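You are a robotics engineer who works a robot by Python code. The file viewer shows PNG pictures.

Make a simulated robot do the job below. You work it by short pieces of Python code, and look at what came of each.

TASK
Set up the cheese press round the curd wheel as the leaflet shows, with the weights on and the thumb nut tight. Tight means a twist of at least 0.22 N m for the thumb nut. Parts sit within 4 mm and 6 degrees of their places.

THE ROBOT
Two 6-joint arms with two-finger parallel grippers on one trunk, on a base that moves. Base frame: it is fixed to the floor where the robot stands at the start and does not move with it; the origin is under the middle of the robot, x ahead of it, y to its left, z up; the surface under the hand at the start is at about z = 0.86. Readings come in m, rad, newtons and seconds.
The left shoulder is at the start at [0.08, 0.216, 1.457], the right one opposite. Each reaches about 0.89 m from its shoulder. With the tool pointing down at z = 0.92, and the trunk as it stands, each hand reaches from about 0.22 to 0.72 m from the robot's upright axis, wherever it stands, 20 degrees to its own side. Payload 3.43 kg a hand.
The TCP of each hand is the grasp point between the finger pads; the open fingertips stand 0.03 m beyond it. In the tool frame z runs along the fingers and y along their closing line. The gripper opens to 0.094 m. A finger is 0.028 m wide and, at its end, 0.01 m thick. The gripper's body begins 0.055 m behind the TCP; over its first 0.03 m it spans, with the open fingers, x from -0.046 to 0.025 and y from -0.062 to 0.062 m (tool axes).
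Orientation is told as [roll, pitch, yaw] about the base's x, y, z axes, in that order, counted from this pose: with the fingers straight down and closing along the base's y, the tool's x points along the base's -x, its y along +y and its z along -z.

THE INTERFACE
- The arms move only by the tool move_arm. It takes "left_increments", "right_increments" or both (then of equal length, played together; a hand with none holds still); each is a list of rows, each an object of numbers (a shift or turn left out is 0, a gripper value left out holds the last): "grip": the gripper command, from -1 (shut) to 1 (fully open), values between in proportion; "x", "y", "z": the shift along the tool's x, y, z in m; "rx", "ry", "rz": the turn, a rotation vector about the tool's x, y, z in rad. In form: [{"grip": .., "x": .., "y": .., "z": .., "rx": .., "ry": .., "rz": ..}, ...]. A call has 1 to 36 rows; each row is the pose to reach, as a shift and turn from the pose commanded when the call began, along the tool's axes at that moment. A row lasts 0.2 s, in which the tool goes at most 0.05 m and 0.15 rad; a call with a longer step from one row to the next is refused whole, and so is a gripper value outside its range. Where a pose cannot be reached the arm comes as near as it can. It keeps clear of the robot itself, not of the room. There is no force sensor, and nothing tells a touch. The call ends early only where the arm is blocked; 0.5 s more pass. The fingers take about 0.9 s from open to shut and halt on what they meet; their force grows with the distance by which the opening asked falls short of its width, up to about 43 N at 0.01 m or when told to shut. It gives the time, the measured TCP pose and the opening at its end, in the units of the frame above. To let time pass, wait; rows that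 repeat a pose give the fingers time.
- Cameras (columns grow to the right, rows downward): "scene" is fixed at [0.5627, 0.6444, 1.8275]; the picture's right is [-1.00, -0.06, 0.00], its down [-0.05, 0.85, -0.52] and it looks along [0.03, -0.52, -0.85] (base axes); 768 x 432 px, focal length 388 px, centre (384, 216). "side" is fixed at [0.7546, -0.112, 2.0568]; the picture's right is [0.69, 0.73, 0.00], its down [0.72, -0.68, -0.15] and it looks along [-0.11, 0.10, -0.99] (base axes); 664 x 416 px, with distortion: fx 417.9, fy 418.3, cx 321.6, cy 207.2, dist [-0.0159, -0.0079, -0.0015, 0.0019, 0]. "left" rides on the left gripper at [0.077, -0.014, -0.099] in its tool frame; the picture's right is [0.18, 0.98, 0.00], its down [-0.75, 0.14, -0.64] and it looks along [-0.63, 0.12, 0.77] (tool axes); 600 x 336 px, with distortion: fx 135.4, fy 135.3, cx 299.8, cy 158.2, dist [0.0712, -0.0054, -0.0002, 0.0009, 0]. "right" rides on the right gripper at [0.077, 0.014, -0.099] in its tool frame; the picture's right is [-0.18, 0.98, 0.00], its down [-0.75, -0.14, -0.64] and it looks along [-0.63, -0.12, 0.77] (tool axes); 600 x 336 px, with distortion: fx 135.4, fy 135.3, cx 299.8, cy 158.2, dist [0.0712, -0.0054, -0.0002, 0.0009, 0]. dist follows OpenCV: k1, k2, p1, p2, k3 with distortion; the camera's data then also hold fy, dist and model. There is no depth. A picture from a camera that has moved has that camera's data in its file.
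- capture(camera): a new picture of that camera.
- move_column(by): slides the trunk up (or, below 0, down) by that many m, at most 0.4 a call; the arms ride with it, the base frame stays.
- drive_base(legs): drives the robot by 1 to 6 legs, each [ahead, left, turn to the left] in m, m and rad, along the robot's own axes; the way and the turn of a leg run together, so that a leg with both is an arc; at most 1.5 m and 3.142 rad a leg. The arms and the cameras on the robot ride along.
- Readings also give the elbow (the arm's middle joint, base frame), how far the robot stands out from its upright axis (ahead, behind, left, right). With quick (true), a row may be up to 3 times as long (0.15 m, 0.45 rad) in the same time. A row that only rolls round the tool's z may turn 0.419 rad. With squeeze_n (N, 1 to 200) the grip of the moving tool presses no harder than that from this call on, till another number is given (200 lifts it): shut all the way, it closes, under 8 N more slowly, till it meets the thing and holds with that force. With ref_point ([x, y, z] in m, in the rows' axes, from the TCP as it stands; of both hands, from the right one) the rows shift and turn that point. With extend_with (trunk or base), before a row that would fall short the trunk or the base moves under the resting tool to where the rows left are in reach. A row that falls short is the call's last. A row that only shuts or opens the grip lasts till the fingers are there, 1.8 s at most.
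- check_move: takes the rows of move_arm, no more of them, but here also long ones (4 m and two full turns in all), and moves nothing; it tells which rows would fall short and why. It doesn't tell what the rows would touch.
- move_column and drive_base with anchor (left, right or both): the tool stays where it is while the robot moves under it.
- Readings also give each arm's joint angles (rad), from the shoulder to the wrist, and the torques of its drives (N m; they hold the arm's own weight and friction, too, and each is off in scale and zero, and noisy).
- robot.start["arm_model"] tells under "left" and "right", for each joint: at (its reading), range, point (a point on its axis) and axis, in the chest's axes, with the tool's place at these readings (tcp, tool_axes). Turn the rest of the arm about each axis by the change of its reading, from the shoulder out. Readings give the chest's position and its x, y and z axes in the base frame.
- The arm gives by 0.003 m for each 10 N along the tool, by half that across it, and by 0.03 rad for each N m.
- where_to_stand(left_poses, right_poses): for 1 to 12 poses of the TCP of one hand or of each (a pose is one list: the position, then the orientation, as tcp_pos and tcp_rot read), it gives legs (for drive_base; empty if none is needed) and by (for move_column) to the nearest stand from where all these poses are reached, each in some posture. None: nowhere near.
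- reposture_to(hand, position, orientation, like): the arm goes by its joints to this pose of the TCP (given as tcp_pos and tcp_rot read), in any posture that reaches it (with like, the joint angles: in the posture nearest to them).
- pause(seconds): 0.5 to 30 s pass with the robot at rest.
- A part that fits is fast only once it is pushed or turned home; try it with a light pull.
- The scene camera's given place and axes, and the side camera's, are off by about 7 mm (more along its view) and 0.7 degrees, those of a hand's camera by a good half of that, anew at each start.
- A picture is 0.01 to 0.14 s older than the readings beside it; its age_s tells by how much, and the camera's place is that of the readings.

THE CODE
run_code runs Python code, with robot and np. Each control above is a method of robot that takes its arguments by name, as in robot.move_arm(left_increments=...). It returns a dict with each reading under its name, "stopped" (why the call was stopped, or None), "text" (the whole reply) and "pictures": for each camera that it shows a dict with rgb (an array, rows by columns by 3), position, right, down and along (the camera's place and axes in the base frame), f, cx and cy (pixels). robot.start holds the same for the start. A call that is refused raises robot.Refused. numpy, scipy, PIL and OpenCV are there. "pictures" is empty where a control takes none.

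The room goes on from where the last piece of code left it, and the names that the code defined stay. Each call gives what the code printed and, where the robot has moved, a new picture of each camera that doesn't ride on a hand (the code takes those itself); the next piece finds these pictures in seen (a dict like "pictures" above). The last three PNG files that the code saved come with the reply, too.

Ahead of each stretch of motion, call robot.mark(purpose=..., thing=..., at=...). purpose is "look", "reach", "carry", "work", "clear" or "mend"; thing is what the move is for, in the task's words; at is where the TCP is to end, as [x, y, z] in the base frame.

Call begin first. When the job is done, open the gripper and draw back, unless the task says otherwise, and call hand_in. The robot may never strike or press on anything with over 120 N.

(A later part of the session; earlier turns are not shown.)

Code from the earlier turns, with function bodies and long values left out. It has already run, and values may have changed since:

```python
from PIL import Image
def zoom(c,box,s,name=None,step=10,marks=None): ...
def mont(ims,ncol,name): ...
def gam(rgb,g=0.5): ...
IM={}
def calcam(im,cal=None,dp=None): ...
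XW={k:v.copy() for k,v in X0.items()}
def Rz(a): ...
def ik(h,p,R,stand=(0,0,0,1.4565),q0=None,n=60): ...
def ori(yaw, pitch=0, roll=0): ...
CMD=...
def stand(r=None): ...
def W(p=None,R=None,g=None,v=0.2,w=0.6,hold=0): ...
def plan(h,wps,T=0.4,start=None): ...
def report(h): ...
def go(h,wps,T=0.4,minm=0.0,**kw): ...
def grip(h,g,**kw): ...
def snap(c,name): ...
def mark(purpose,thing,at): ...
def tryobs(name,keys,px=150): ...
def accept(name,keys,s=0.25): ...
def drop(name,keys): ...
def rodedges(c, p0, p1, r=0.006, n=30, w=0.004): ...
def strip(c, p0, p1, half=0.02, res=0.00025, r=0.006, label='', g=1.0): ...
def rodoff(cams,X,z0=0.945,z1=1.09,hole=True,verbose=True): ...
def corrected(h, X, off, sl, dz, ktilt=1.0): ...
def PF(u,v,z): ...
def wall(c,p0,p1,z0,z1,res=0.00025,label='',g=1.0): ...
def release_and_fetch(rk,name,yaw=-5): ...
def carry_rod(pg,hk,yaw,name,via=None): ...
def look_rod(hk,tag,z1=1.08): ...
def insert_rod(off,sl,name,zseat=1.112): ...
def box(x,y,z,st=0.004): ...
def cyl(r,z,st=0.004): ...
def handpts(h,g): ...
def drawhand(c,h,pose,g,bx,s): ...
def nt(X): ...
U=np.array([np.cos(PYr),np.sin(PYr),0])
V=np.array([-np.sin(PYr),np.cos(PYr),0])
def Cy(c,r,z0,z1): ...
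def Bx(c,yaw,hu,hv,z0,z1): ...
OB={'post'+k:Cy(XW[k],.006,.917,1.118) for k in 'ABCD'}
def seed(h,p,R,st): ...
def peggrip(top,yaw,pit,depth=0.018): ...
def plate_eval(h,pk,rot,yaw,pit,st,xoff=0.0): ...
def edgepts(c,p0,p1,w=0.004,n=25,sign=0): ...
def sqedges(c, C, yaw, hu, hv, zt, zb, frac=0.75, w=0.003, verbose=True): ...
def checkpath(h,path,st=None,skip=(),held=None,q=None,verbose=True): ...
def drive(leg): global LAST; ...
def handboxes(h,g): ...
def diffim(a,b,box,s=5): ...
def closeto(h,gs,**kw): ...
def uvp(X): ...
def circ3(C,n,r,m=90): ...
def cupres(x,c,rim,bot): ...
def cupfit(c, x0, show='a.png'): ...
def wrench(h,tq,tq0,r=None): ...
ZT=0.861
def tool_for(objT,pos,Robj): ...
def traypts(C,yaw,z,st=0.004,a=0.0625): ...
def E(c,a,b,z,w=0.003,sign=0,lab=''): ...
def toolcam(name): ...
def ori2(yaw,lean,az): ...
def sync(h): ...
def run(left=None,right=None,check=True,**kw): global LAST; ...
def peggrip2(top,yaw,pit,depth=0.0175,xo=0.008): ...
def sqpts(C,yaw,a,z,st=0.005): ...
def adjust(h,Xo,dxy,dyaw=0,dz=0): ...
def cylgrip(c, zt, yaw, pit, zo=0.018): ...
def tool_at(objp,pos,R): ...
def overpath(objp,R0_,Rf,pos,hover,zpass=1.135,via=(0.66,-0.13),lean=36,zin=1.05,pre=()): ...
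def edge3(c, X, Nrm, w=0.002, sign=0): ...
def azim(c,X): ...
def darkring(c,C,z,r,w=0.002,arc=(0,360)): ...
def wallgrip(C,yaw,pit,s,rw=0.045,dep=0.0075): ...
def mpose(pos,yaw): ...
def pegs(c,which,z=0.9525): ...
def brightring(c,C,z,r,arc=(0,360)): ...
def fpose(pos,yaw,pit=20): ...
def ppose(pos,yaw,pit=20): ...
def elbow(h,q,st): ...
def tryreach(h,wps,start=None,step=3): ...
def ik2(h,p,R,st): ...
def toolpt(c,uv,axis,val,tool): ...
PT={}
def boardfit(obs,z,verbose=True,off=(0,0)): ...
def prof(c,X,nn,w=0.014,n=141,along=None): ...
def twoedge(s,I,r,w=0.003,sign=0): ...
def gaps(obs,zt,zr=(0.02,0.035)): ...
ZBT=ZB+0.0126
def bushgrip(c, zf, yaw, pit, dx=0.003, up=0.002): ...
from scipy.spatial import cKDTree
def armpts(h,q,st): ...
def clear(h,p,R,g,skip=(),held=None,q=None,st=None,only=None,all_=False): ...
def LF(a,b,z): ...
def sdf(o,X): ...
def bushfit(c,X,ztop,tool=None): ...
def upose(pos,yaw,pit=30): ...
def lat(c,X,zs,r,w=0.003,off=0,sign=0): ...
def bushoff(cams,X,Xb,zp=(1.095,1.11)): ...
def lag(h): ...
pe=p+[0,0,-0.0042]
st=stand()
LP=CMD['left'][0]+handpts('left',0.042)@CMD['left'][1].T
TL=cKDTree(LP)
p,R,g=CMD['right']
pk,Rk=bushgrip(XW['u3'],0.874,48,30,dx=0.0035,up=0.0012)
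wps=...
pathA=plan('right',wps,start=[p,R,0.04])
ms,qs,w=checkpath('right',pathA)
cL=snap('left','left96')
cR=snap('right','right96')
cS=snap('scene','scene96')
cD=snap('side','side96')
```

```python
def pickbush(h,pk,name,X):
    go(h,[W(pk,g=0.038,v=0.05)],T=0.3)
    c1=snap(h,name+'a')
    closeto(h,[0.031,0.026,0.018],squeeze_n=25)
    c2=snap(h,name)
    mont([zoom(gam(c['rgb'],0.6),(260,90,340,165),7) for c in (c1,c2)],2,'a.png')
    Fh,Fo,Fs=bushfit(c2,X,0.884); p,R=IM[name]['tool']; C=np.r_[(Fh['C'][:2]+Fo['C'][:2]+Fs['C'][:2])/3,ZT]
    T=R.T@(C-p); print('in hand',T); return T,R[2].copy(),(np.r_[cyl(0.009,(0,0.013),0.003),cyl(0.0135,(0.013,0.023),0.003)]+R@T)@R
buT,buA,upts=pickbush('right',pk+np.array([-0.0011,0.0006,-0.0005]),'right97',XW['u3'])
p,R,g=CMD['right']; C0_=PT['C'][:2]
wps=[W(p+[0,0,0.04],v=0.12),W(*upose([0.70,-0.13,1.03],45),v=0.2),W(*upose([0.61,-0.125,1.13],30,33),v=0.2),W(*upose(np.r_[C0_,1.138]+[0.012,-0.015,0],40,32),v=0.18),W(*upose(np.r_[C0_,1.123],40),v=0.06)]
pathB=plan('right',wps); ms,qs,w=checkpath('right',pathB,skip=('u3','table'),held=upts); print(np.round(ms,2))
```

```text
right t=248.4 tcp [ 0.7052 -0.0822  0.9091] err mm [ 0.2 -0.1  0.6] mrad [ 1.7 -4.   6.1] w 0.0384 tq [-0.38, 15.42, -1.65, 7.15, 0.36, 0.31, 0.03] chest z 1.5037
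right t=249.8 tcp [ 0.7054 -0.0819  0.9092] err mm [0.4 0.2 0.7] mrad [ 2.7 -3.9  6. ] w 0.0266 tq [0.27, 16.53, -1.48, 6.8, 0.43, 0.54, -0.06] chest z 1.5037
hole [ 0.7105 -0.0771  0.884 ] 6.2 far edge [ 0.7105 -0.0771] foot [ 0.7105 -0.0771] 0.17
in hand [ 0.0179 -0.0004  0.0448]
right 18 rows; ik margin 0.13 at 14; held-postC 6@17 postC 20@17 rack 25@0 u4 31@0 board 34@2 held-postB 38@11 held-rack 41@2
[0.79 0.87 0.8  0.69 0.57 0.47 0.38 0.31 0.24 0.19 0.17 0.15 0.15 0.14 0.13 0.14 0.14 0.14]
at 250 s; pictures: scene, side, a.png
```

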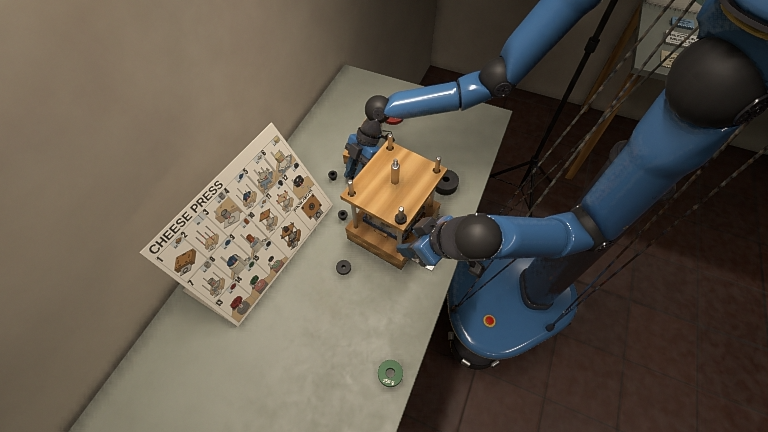

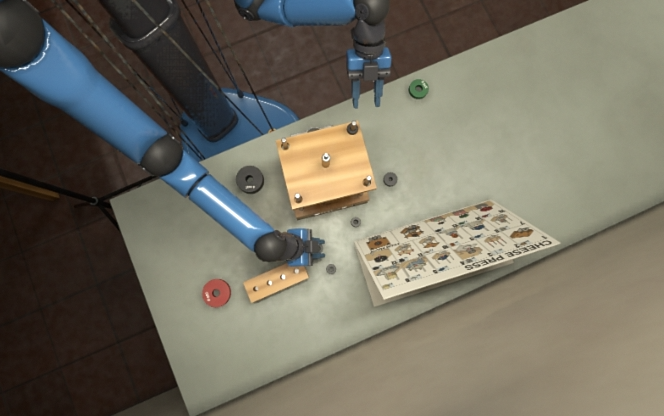

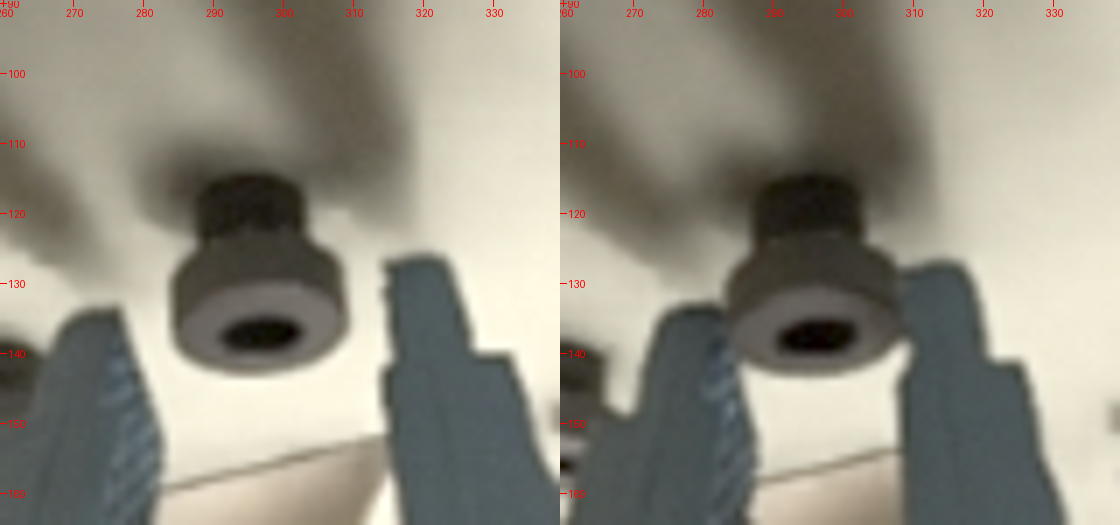

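```python
mark('carry','bush',upose(np.r_[C0_,ZBT-0.013],40)[0])
run(right=pathB)
def look(h,tag,P0):
    cs={n:snap(n,n+tag) for n in ('left','right','scene','side')}
    p,R=IM[h+tag]['tool']; Xb=p+R@buT; print('bush',Xb,np.round((Xb[:2]-P0)*1e3,1),R@buA)
    return cs,Xb
cs,Xb=look('right','98',C0_)
mont([strip(cs[n],np.r_[C0_,1.16],np.r_[C0_,1.06],0.025,0.00015,0.006,g=0.6) for n in ('right','left','scene')],3,'b.png')
x=bushoff([cs['right'],cs['left']],C0_,Xb)
```

```text
right t=253.9 tcp [0.4749 0.0266 1.1704] err mm [-0.2  0.4 -0.4] mrad [-2.3 -5.1  2.8] w 0.0266 tq [-0.39, 8.11, -1.61, 6.43, 0.08, 0.65, 0.03] chest z 1.5037
bush [0.4803 0.0297 1.1223] [-0.3 -0.6] [0.     0.0042 1.    ]
n [-0.53  0.85] post 0.64 r 5.7 stem -0.34 r 9.1 diff -0.98
n [0.98 0.17] post -0.37 r 6.1 stem -0.48 r 8.9 diff -0.10
bush - post (x,y) mm [ 0.09 -1.1 ]
at 254 s; pictures: scene, side, b.png
```

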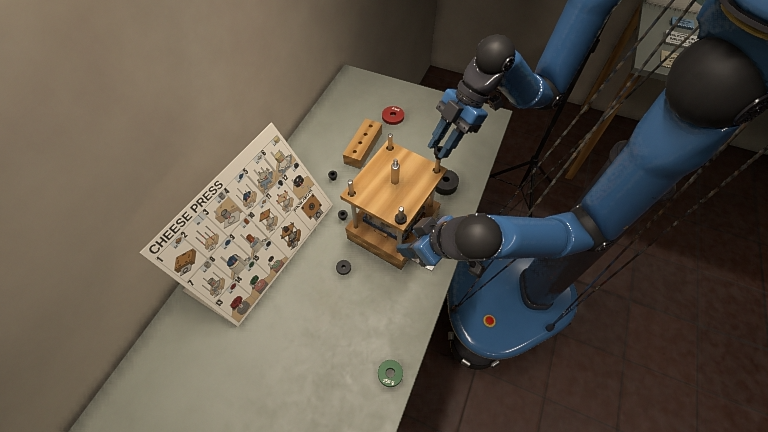

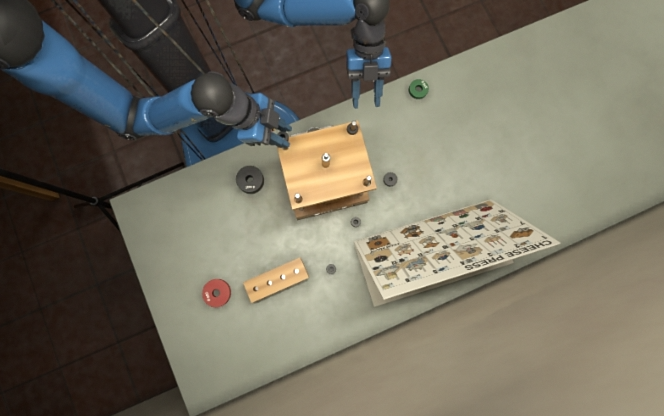

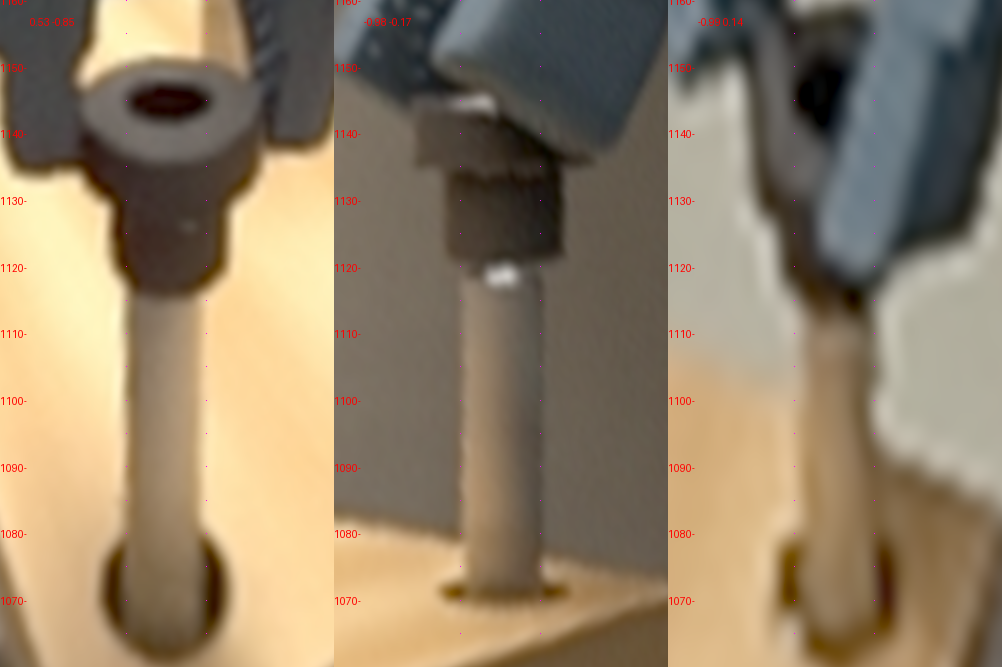

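```python
def slideon(h,x,Xb,zstop=1.0742):
    p,R,g=CMD[h]; l0=lag(h); d=np.r_[-0.9*x,0]
    go(h,[W(p+d+[0,0,-0.001],v=0.01),W(p+d+[0,0,1.1135-Xb[2]],v=0.02)],T=0.2)
    if lag(h)-l0>0.002: print('blocked at the post top'); return False
    p,R,g=CMD[h]
    go(h,[W(p+[0,0,zstop-1.1135],v=0.05)],T=0.3); return True
def holeoff(cams,P0,Xb,zh=1.071):
    N=[];b=[]
    for c in cams:
        so,sr,nn=lat(c,P0,(Xb[2]+0.003,Xb[2]+0.006),0.009,0.0025,sign=1); ho,hr,_=lat(c,P0,(zh-0.0005,zh+0.0005),0.0096,0.0025,sign=1)
        po,pr,_=lat(c,P0,(1.105,1.113),0.006,0.0025)
        print('n',np.round(nn[:2],2),'stem %.2f r %.1f hole %.2f r %.1f post %.2f r %.1f'%(so*1e3,sr*1e3,ho*1e3,hr*1e3,po*1e3,pr*1e3)); N.append(nn[:2]); b.append(so-ho)
    x=np.linalg.lstsq(np.array(N),b,rcond=None)[0]; print('stem - hole (x,y) mm',np.round(x*1e3,2)); return x
slideon('right',x,Xb)
cs,Xb=look('right','99',C0_)
mont([strip(cs[n],np.r_[C0_,1.125],np.r_[C0_,1.055],0.02,0.0001,0.006,g=0.6) for n in ('right','left','scene')],3,'b.png')
x=holeoff([cs['right'],cs['left']],C0_,Xb)
```

```text
right t=255.1 tcp [0.4745 0.0269 1.1619] err mm [-0.5 -0.2 -0.1] mrad [-2.3 -5.   2.3] w 0.0266 tq [0.63, 8.16, -1.63, 6.27, 0.11, 0.72, -0.07] chest z 1.5037
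right t=256.7 tcp [0.4747 0.0273 1.1229] err mm [-0.4  0.2  0.2] mrad [-2.4 -4.5  2. ] w 0.0266 tq [0.26, 7.46, -2.05, 6.44, -0.03, 0.76, -0.03] chest z 1.5037
bush [0.48   0.0312 1.075 ] [-0.6  0.9] [-0.0004  0.0044  1.    ]
n [-0.52  0.85] stem 1.08 r 9.1 hole 0.33 r 9.8 post 0.66 r 5.7
n [0.98 0.17] stem -0.68 r 9.0 hole 0.15 r 8.8 post 2.38 r 3.9
stem - hole (x,y) mm [-0.9   0.33]
at 257 s; pictures: scene, side, b.png
```

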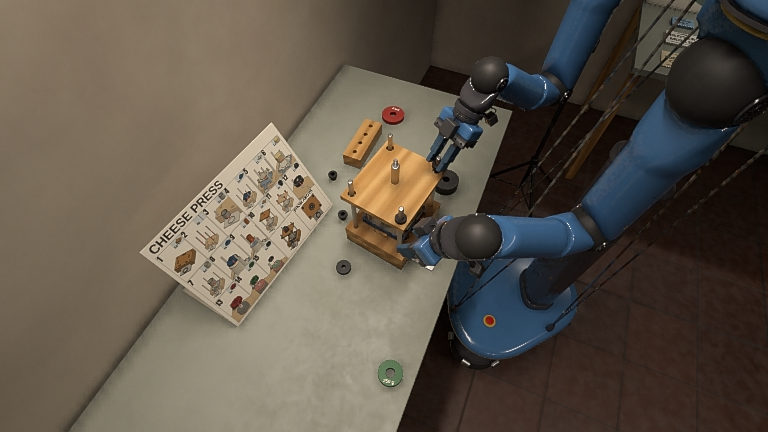

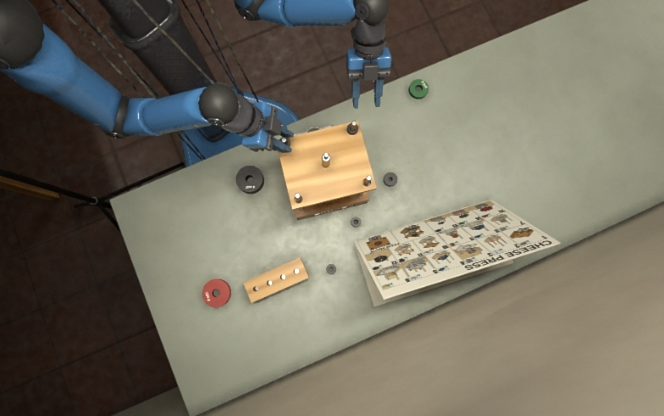

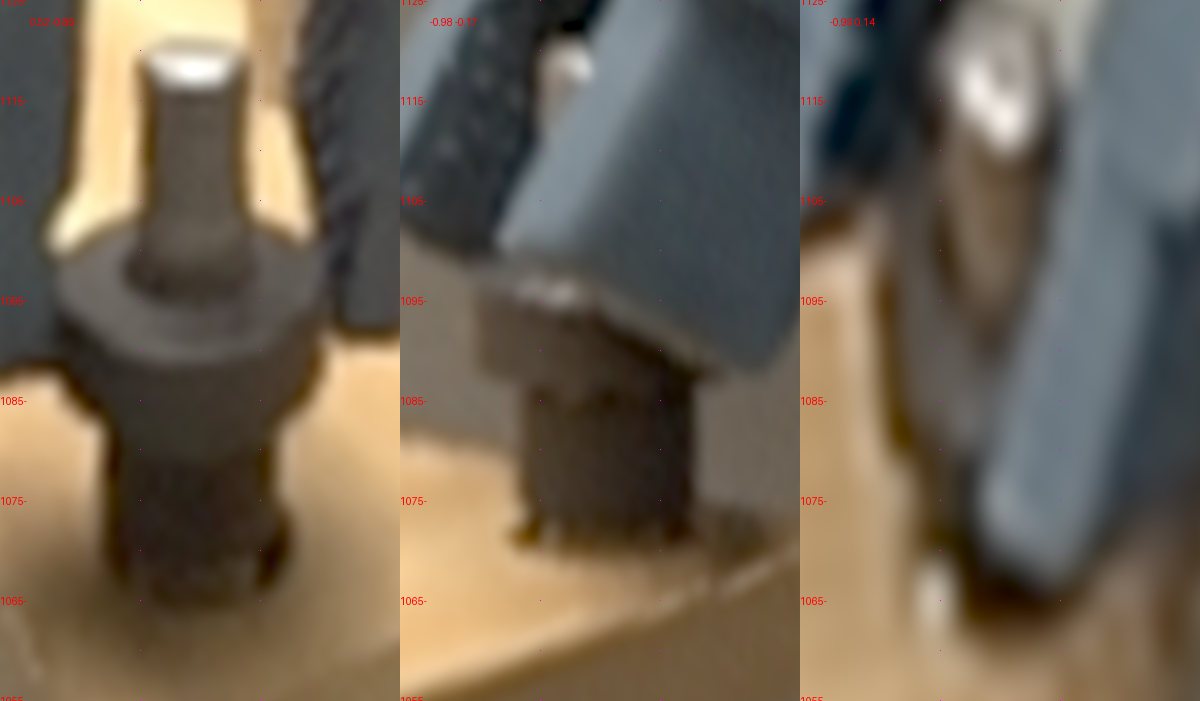

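```python
p,R,g=CMD['right']; d=np.array([0.0004,-0.0008,0])
go('right',[W(p+d+[0,0,-0.001],v=0.005),W(p+d+[0,0,-0.0075],v=0.015)],T=0.2)
c0=cs
cs,Xb=look('right','100',C0_)
mont([strip(c[n],np.r_[C0_,1.125],np.r_[C0_,1.045],0.02,0.0001,0.006,g=0.6) for n in ('right','left') for c in (c0,cs)],4,'b.png')
```

```text
right t=257.9 tcp [0.4746 0.0263 1.1168] err mm [-0.8 -0.   1.6] mrad [-2.8 -4.2  2.7] w 0.0266 tq [-0.2, 7.92, -1.65, 6.54, -0.02, 0.59, -0.05] chest z 1.5037
bush [0.4799 0.0298 1.0686] [-0.8 -0.4] [0.0007 0.0046 1.    ]
at 258 s; pictures: scene, side, b.png
```

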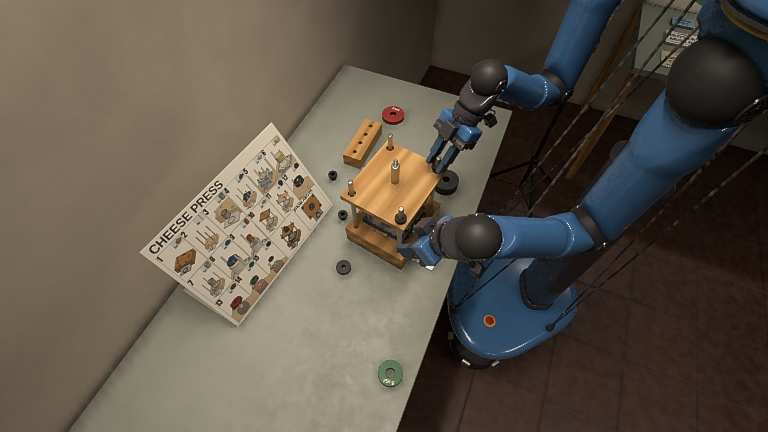

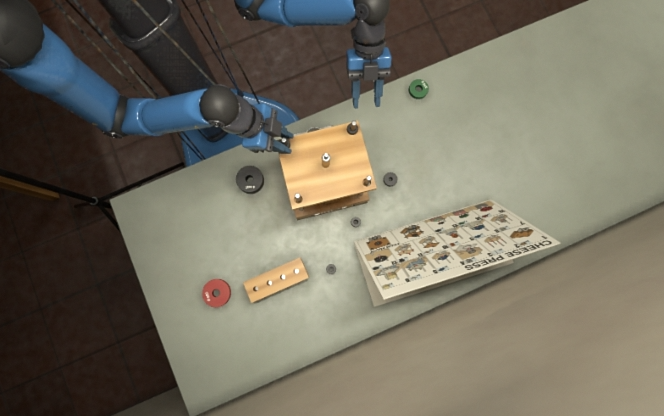

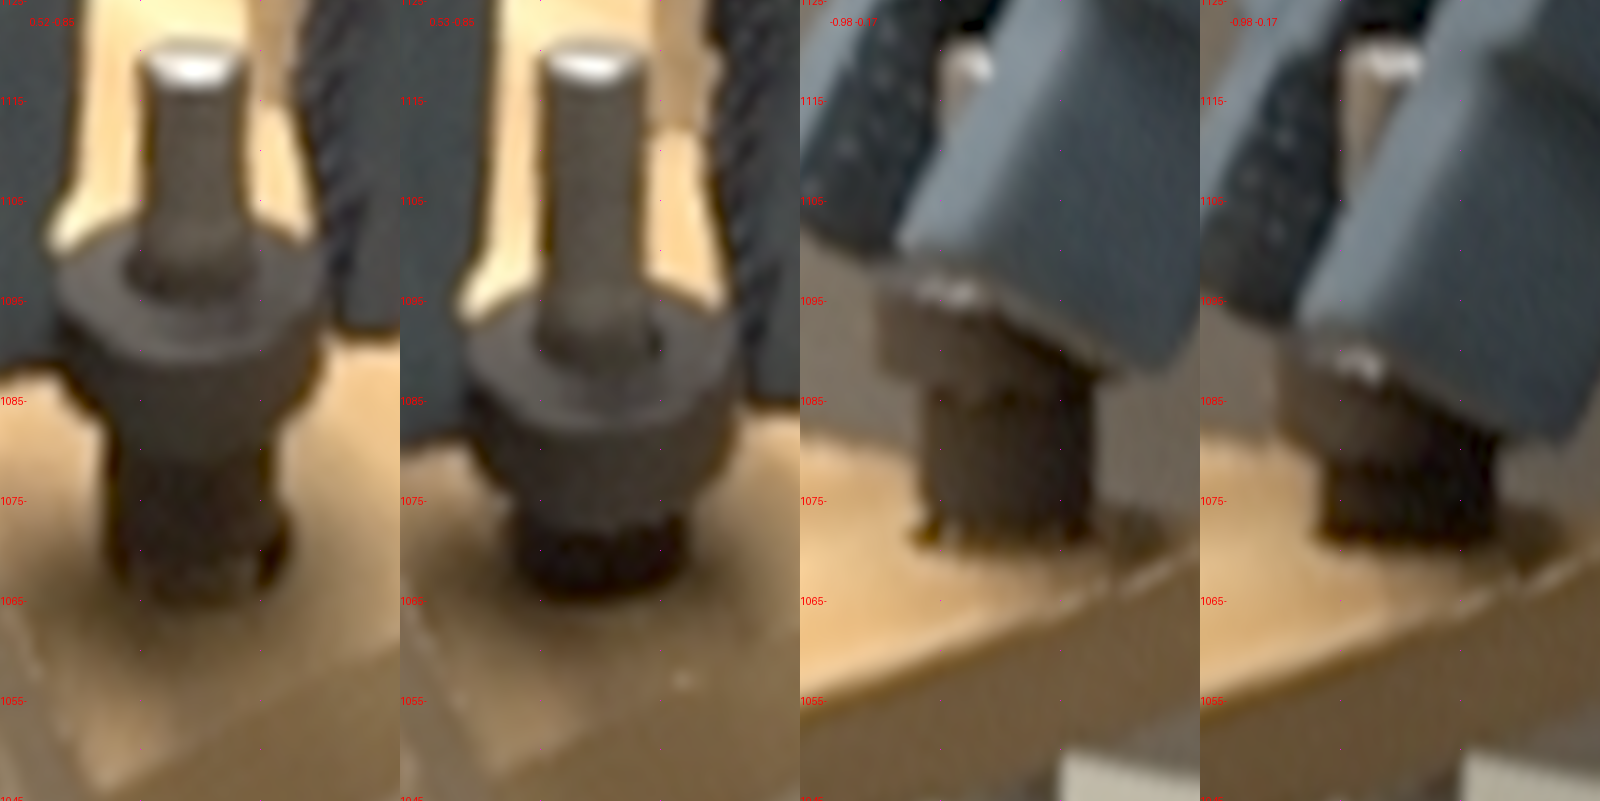

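```python
p,R,g=CMD['right']
go('right',[W(p+[0,0,-0.0078],v=0.02)],T=0.2)
OB['u3']=Cy(C0_,0.0135,ZBT,ZBT+0.011)
p,R,g=CMD['right']
pk,Rk=bushgrip(XW['u4'],0.874,28,27,dx=0.0035,up=0.0012)
wps=[W(p+[0,0,0.062],ori(40,31),0.04,v=0.13),W([0.56,-0.10,1.16],ori(32,30),v=0.2),W(pk+[-0.03,-0.025,0.12],Rk,v=0.24),W(pk+[0,0,0.022],v=0.13)]
pathA=plan('right',wps,start=[p,R,0.04]); ms,qs,w=checkpath('right',pathA,skip=('u3',)); print(np.round(ms,2))
assert ms.min()>0.03 and min(v[0] for v in w.values())>0.006
mark('clear','bush',wps[0]['p'])
grip('right',0.04)
c1=snap('left','left101')
mark('reach','bush',pk)
run(right=plan('right',wps))
cL=snap('left','left102'); cR=snap('right','right102'); cS=snap('scene','scene102'); cD=snap('side','side102')
Image.fromarray(gam(cR['rgb'],0.8)).resize((1200,672),Image.BICUBIC).save('a.png')
mont([strip(c,np.r_[PT[k][:2],1.125],np.r_[PT[k][:2],1.055],0.02,0.00015,0.006,k,g=0.6) for c in (cL,cS) for k in 'ABC'],6,'b.png')
Fh,Fo,Fs=bushfit(cR,XW['u4'],0.884); print(XW['u4'])
```

```text
right t=258.8 tcp [0.4751 0.0265 1.1085] err mm [-0.4  0.2  1.1] mrad [-2.7 -4.1  2.6] w 0.0266 tq [-0.14, 6.53, -1.85, 6.97, -0.11, 0.69, -0.03] chest z 1.5037
right 17 rows; ik margin 0.17 at 5; board 11@0 postC 13@2 u4 16@16 postB 20@7 table 38@16 rack 39@16 leaf 47@16
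[0.28 0.24 0.2  0.17 0.17 0.17 0.18 0.24 0.34 0.44 0.55 0.66 0.75 0.85 0.73 0.6  0.55]
right t=259.5 tcp [0.4752 0.0265 1.1083] err mm [-0.3  0.2  0.9] mrad [-1.9 -3.4  3.8] w 0.0396 tq [-0.22, 7.77, -1.99, 6.84, 0.01, 0.66, -0.06] chest z 1.5037
right t=263.4 tcp [ 0.7721 -0.0912  0.9344] err mm [-0.5  1.2  3.2] mrad [-0.7 -0.8  5.7] w 0.0396 tq [-0.15, 18.65, -1.85, 7.63, 0.18, 0.5, -0.02] chest z 1.5037
hole [ 0.7766 -0.0894  0.884 ] 6.4 far edge [ 0.7774 -0.0894] foot [ 0.7768 -0.0894] 0.13
[ 0.7771 -0.09    0.8823]
at 263 s; pictures: scene, side, a.png, b.png
```

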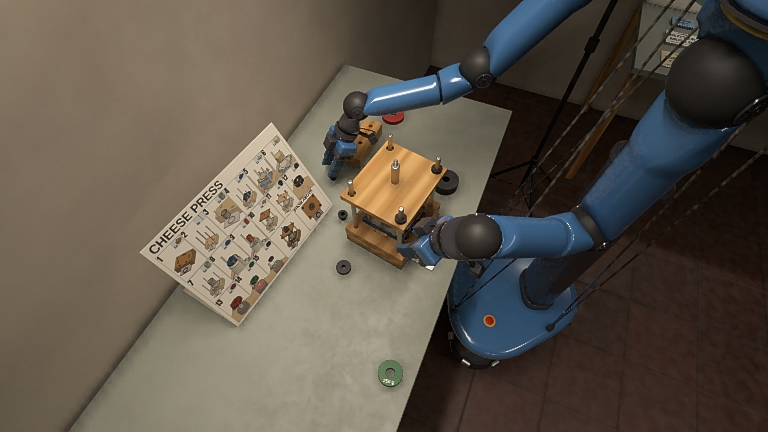

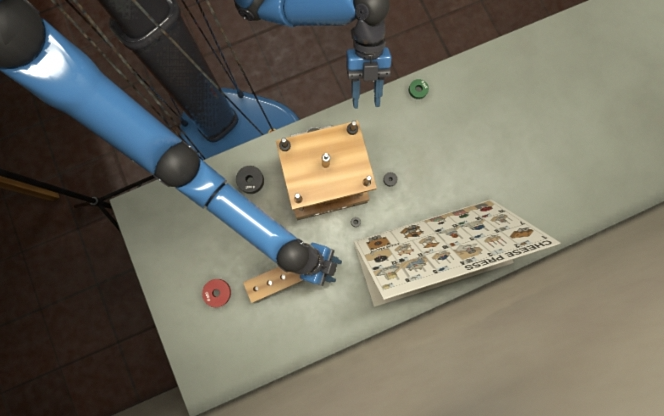

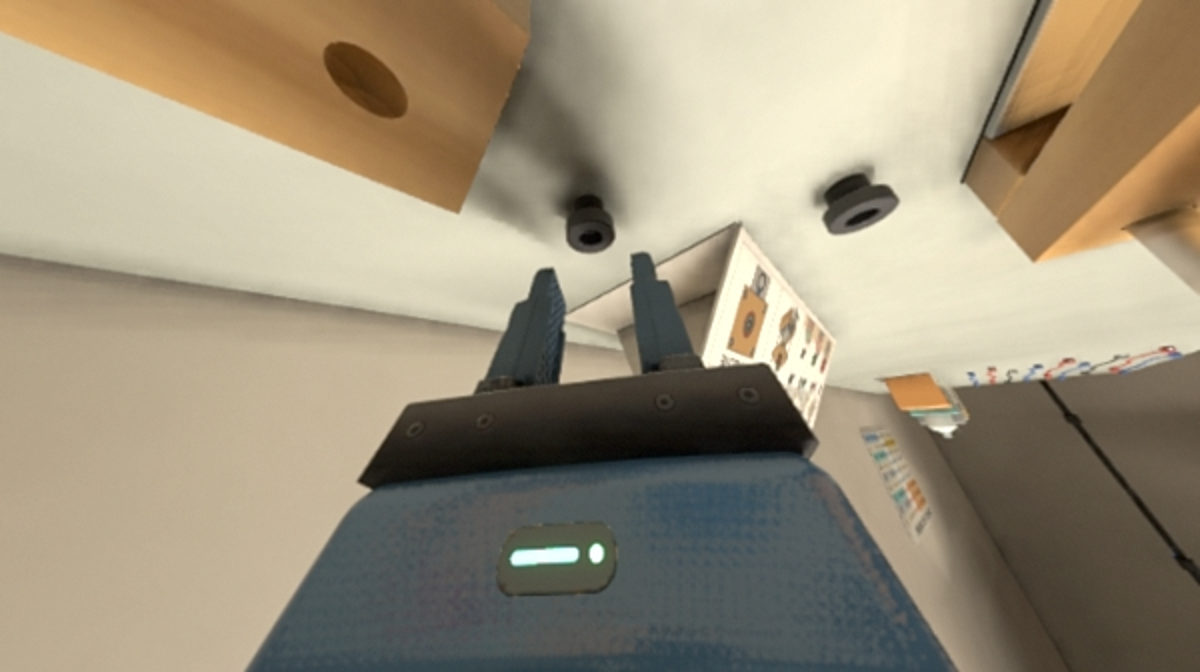

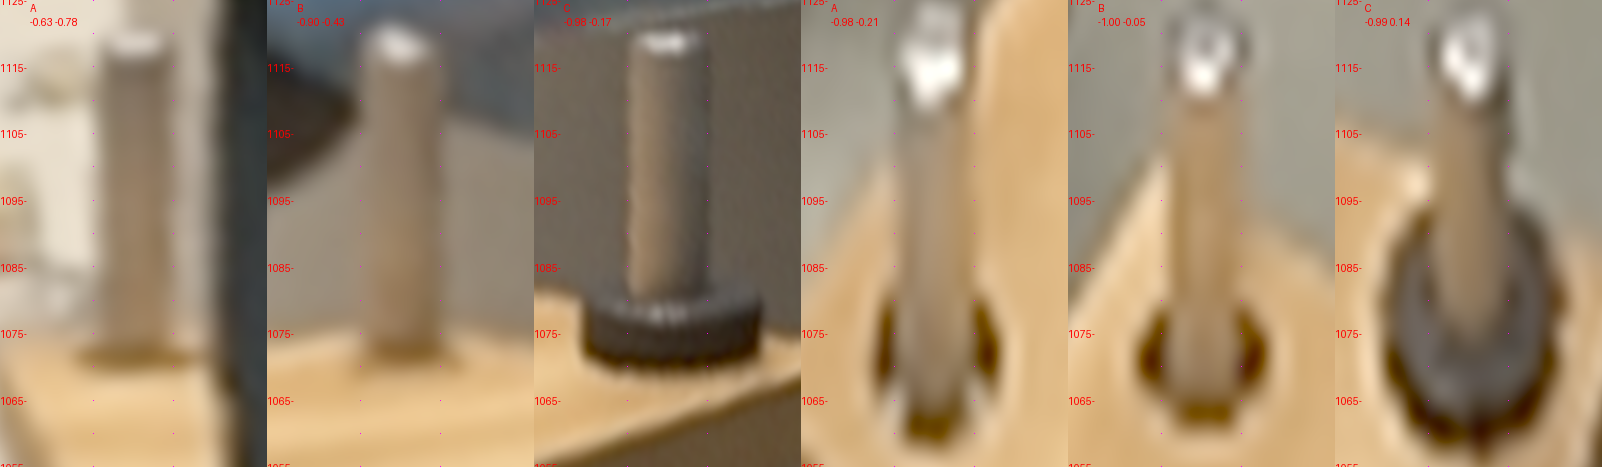

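```python
buT,buA,upts=pickbush('right',pk+np.array([0.0,-0.0003,-0.0018]),'right103',XW['u4'])
p,R,g=CMD['right']; A0=PT['A'][:2]
for yw in (70,78):
    p2,R2=upose(np.r_[A0,ZBT-0.013],yw,27); q2,m2=ik2('right',p2,R2,st); print(yw,m2,clear('right',p2,R2,0.04,skip=('board','postA'),q=q2,st=st))
wps=[W(p+[-0.003,0,0.04],v=0.12),W(*upose([0.745,-0.06,1.05],45,27),v=0.2),W(*upose([0.715,0.03,1.135],65,27),v=0.18),W(*upose(np.r_[A0,1.138]+[0.005,-0.015,0],76,27),v=0.16),W(*upose(np.r_[A0,1.123],76,27),v=0.06)]
pathB=plan('right',wps); ms,qs,w=checkpath('right',pathB,skip=('u4','table'),held=upts); print(np.round(ms,2))
```

```text
right t=264.8 tcp [ 0.7727 -0.0918  0.9067] err mm [ 0.1  0.8 -0.7] mrad [-0.1  0.7  5.9] w 0.0391 tq [-0.37, 19.37, -1.83, 6.78, 0.18, 0.49, -0.04] chest z 1.5037
right t=266.5 tcp [ 0.7726 -0.0918  0.9072] err mm [-0.   0.9 -0.2] mrad [0.4 0.8 5.2] w 0.0253 tq [-0.11, 19.08, -1.57, 6.33, 0.13, 0.57, 0.01] chest z 1.5037
hole [ 0.7775 -0.0895  0.884 ] 5.8 far edge [ 0.7781 -0.0893] foot [ 0.7782 -0.0893] 0.11
in hand [ 0.0159 -0.0005  0.044 ]
70 0.43359057362761644 (np.float64(0.019533181882156973), 'spindle')
78 0.40373121973174664 (np.float64(0.02628506241851114), 'spindle')
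right 16 rows; ik margin 0.21 at 11; held-postA 6@15 postA 19@15 rack 33@0 held-rack 52@1 board 52@0 held-board 53@15 leaf 54@2
[0.44 0.56 0.71 0.81 0.68 0.56 0.45 0.38 0.31 0.25 0.21 0.21 0.21 0.23 0.25 0.25]
at 267 s; pictures: scene, side, a.png
```

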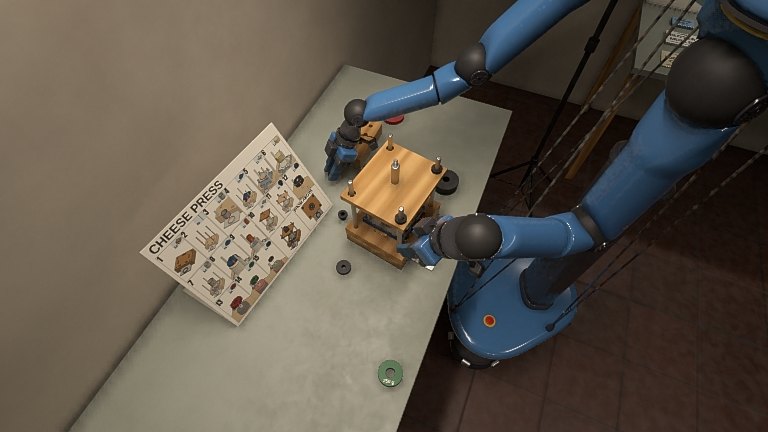

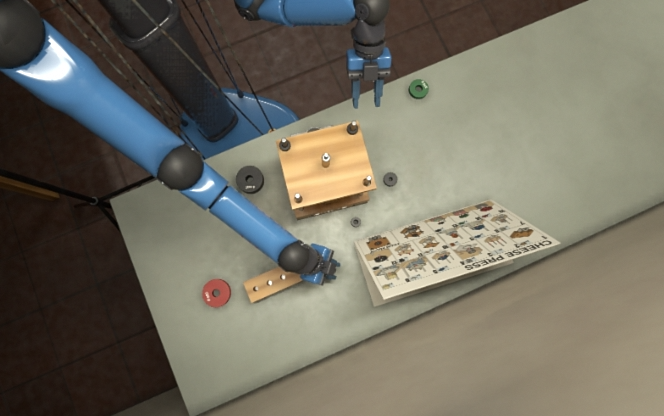

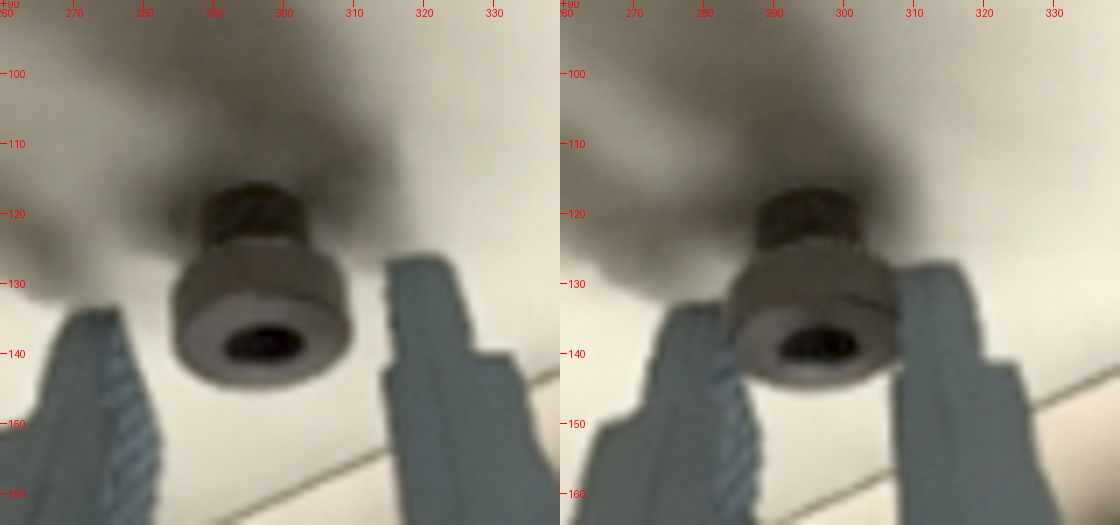

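```python
mark('carry','bush',upose(np.r_[A0,ZBT-0.013],76,27)[0])
run(right=pathB)
cs,Xb=look('right','104',A0)
mont([strip(cs[n],np.r_[A0,1.16],np.r_[A0,1.06],0.025,0.00015,0.006,g=0.6) for n in ('right','left','scene')],3,'b.png')
x=bushoff([cs['right'],cs['left']],A0,Xb)
x2=bushoff([cs['right'],cs['scene']],A0,Xb)
```

```text
right t=270.1 tcp [0.6795 0.1091 1.1714] err mm [-0.8  3.   2. ] mrad [-3.3 -3.6 -0.7] w 0.0253 tq [0.25, 20.02, -1.71, 7.02, 0.34, 0.48, 0.0] chest z 1.5037
bush [0.6816 0.1137 1.125 ] [-0.5  2.1] [-0.0047  0.0031  1.    ]
n [-0.92  0.39] post -0.07 r 5.7 stem 1.26 r 9.0 diff 1.33
n [0.63 0.78] post -0.41 r 5.9 stem -0.01 r 8.7 diff 0.39
bush - post (x,y) mm [-0.91  1.25]
n [-0.92  0.39] post -0.07 r 5.7 stem 1.26 r 9.0 diff 1.33
n [0.98 0.21] post 0.07 r 6.0 stem 3.93 r 6.6 diff 3.86
bush - post (x,y) mm [2.14 8.4 ]
at 270 s; pictures: scene, side, b.png
```

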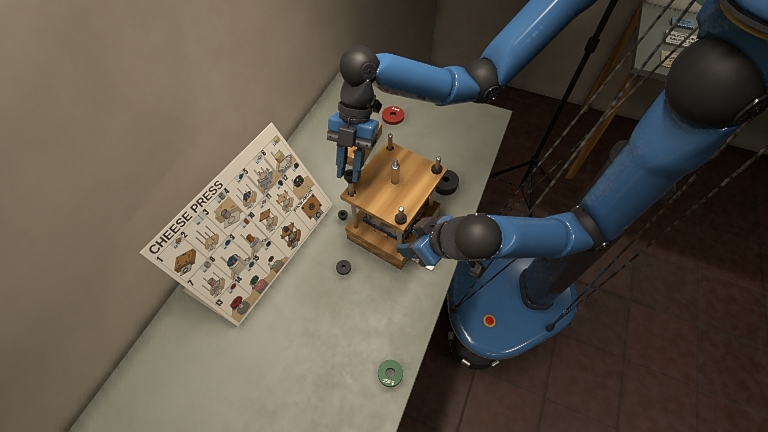

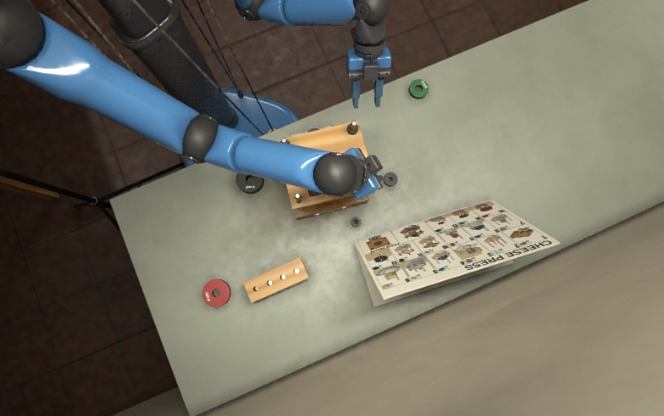

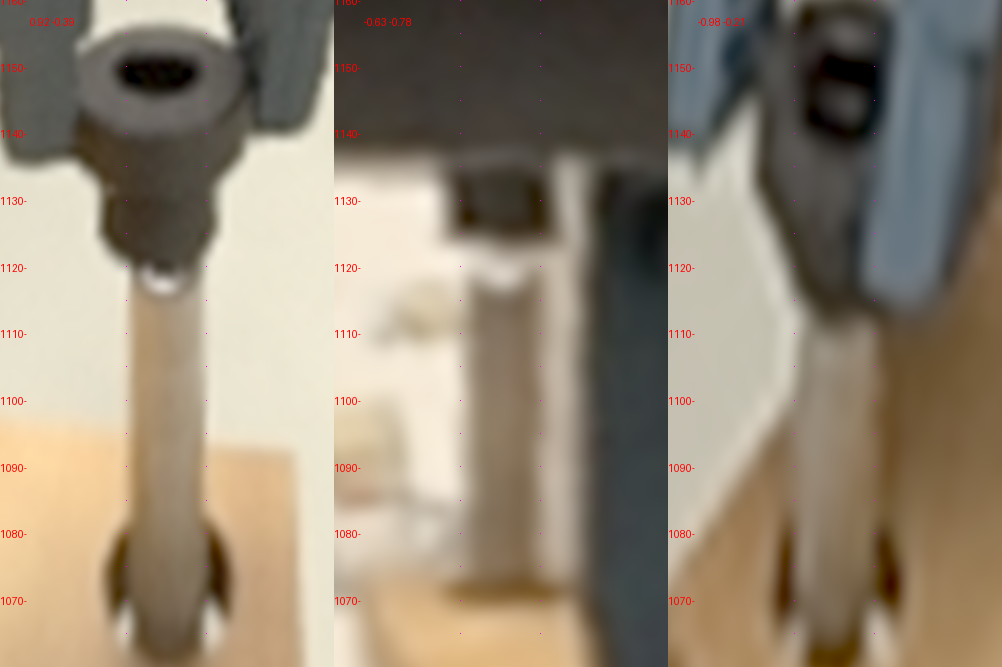

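```python
slideon('right',np.array([-0.0008,0.0008]),Xb,zstop=1.075)
cs,Xb=look('right','105',A0)
mont([strip(cs[n],np.r_[A0,1.125],np.r_[A0,1.055],0.02,0.0001,0.006,g=0.6) for n in ('right','left','scene')],3,'b.png')
x=holeoff([cs['right'],cs['left']],A0,Xb)
print(lat(calcam(IM['left102']),A0,(1.0705,1.0715),0.0096,0.0025,sign=1),lat(calcam(IM['left102']),A0,(1.09,1.11),0.006,0.0025))
```

```text
right t=271.4 tcp [0.6806 0.1074 1.1595] err mm [-0.3  2.   1.6] mrad [-2.7 -2.5 -1.1] w 0.0253 tq [0.45, 19.56, -1.28, 7.12, 0.23, 0.49, -0.02] chest z 1.5037
right t=272.9 tcp [0.6806 0.1067 1.119 ] err mm [-0.4  1.3 -0.4] mrad [ 0.5 -3.5 -0.9] w 0.0253 tq [0.96, 19.49, -1.69, 6.82, -0.22, -0.02, 0.04] chest z 1.5024
bush [0.6823 0.112  1.0723] [0.2 0.3] [-0.0043 -0.0008  1.    ]
n [-0.92  0.38] stem 0.16 r 8.8 hole 0.84 r 9.3 post 0.44 r 5.6
n [0.63 0.77] stem -0.68 r 8.3 hole 0.55 r 8.3 post 1.75 r 5.4
stem - hole (x,y) mm [ 0.06 -1.63]
(np.float64(0.00043410963606328864), np.float64(0.00822664471872785), array([ 0.6313,  0.7756, -0.    ])) (np.float64(-0.0001497572458883131), np.float64(0.005933403082687357), array([ 0.6313,  0.7756, -0.    ]))
at 273 s; pictures: scene, side, b.png
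```

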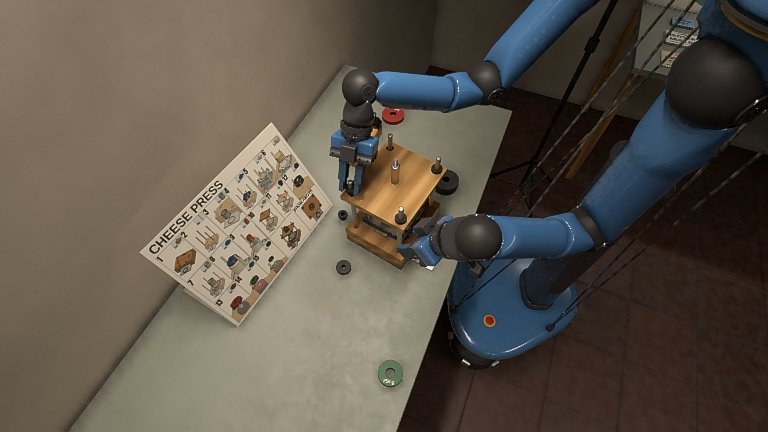

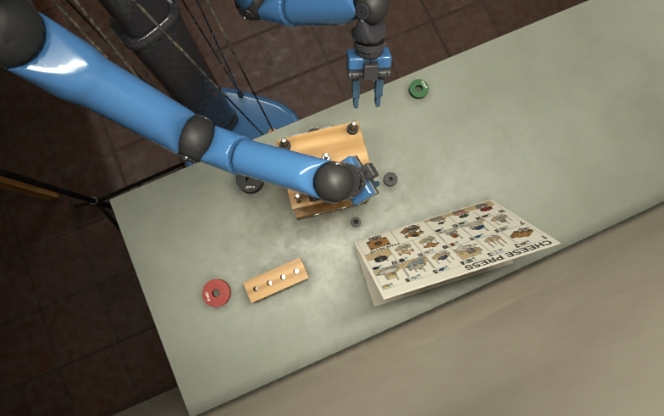

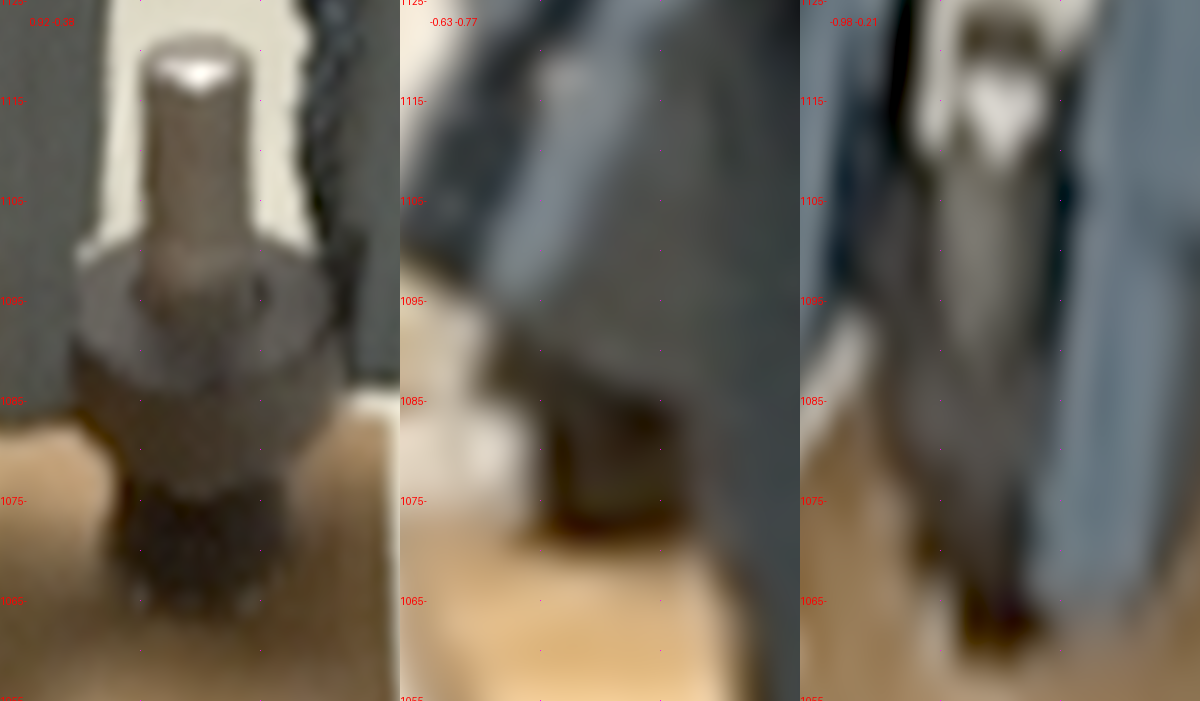

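```python
p,R,g=CMD['right']; d=np.array([-0.0001,0.0013,0])
go('right',[W(p+d+[0,0,0.0005],v=0.004),W(p+d+[0,0,-0.0055],v=0.015)],T=0.2)
c0=cs
cs,Xb=look('right','106',A0)
mont([strip(c[n],np.r_[A0,1.125],np.r_[A0,1.045],0.02,0.0001,0.006,g=0.6) for n in ('right','left') for c in (c0,cs)],4,'b.png')
def boardz(c0,c1):
    # height of the board's front edge at both ends, seen by the left camera
    ims=[wall(c,PF(-0.09,0.11,0),PF(-0.09,-0.11,0),1.045,1.09,0.00025,g=0.7) for c in (c0,c1)]; mont(ims,1,'c.png')
boardz(c0['left'],cs['left'])
```

```text
right t=274.2 tcp [0.6813 0.107  1.1137] err mm [ 0.4  0.3 -0.2] mrad [ 0.3 -3.7 -1.4] w 0.0253 tq [1.13, 18.57, -1.89, 7.02, 0.07, 0.13, 0.01] chest z 1.5024
bush [0.6828 0.1124 1.0676] [0.7 0.7] [-0.0048 -0.0006  1.    ]
at 274 s; pictures: scene, side, b.png, c.png
```

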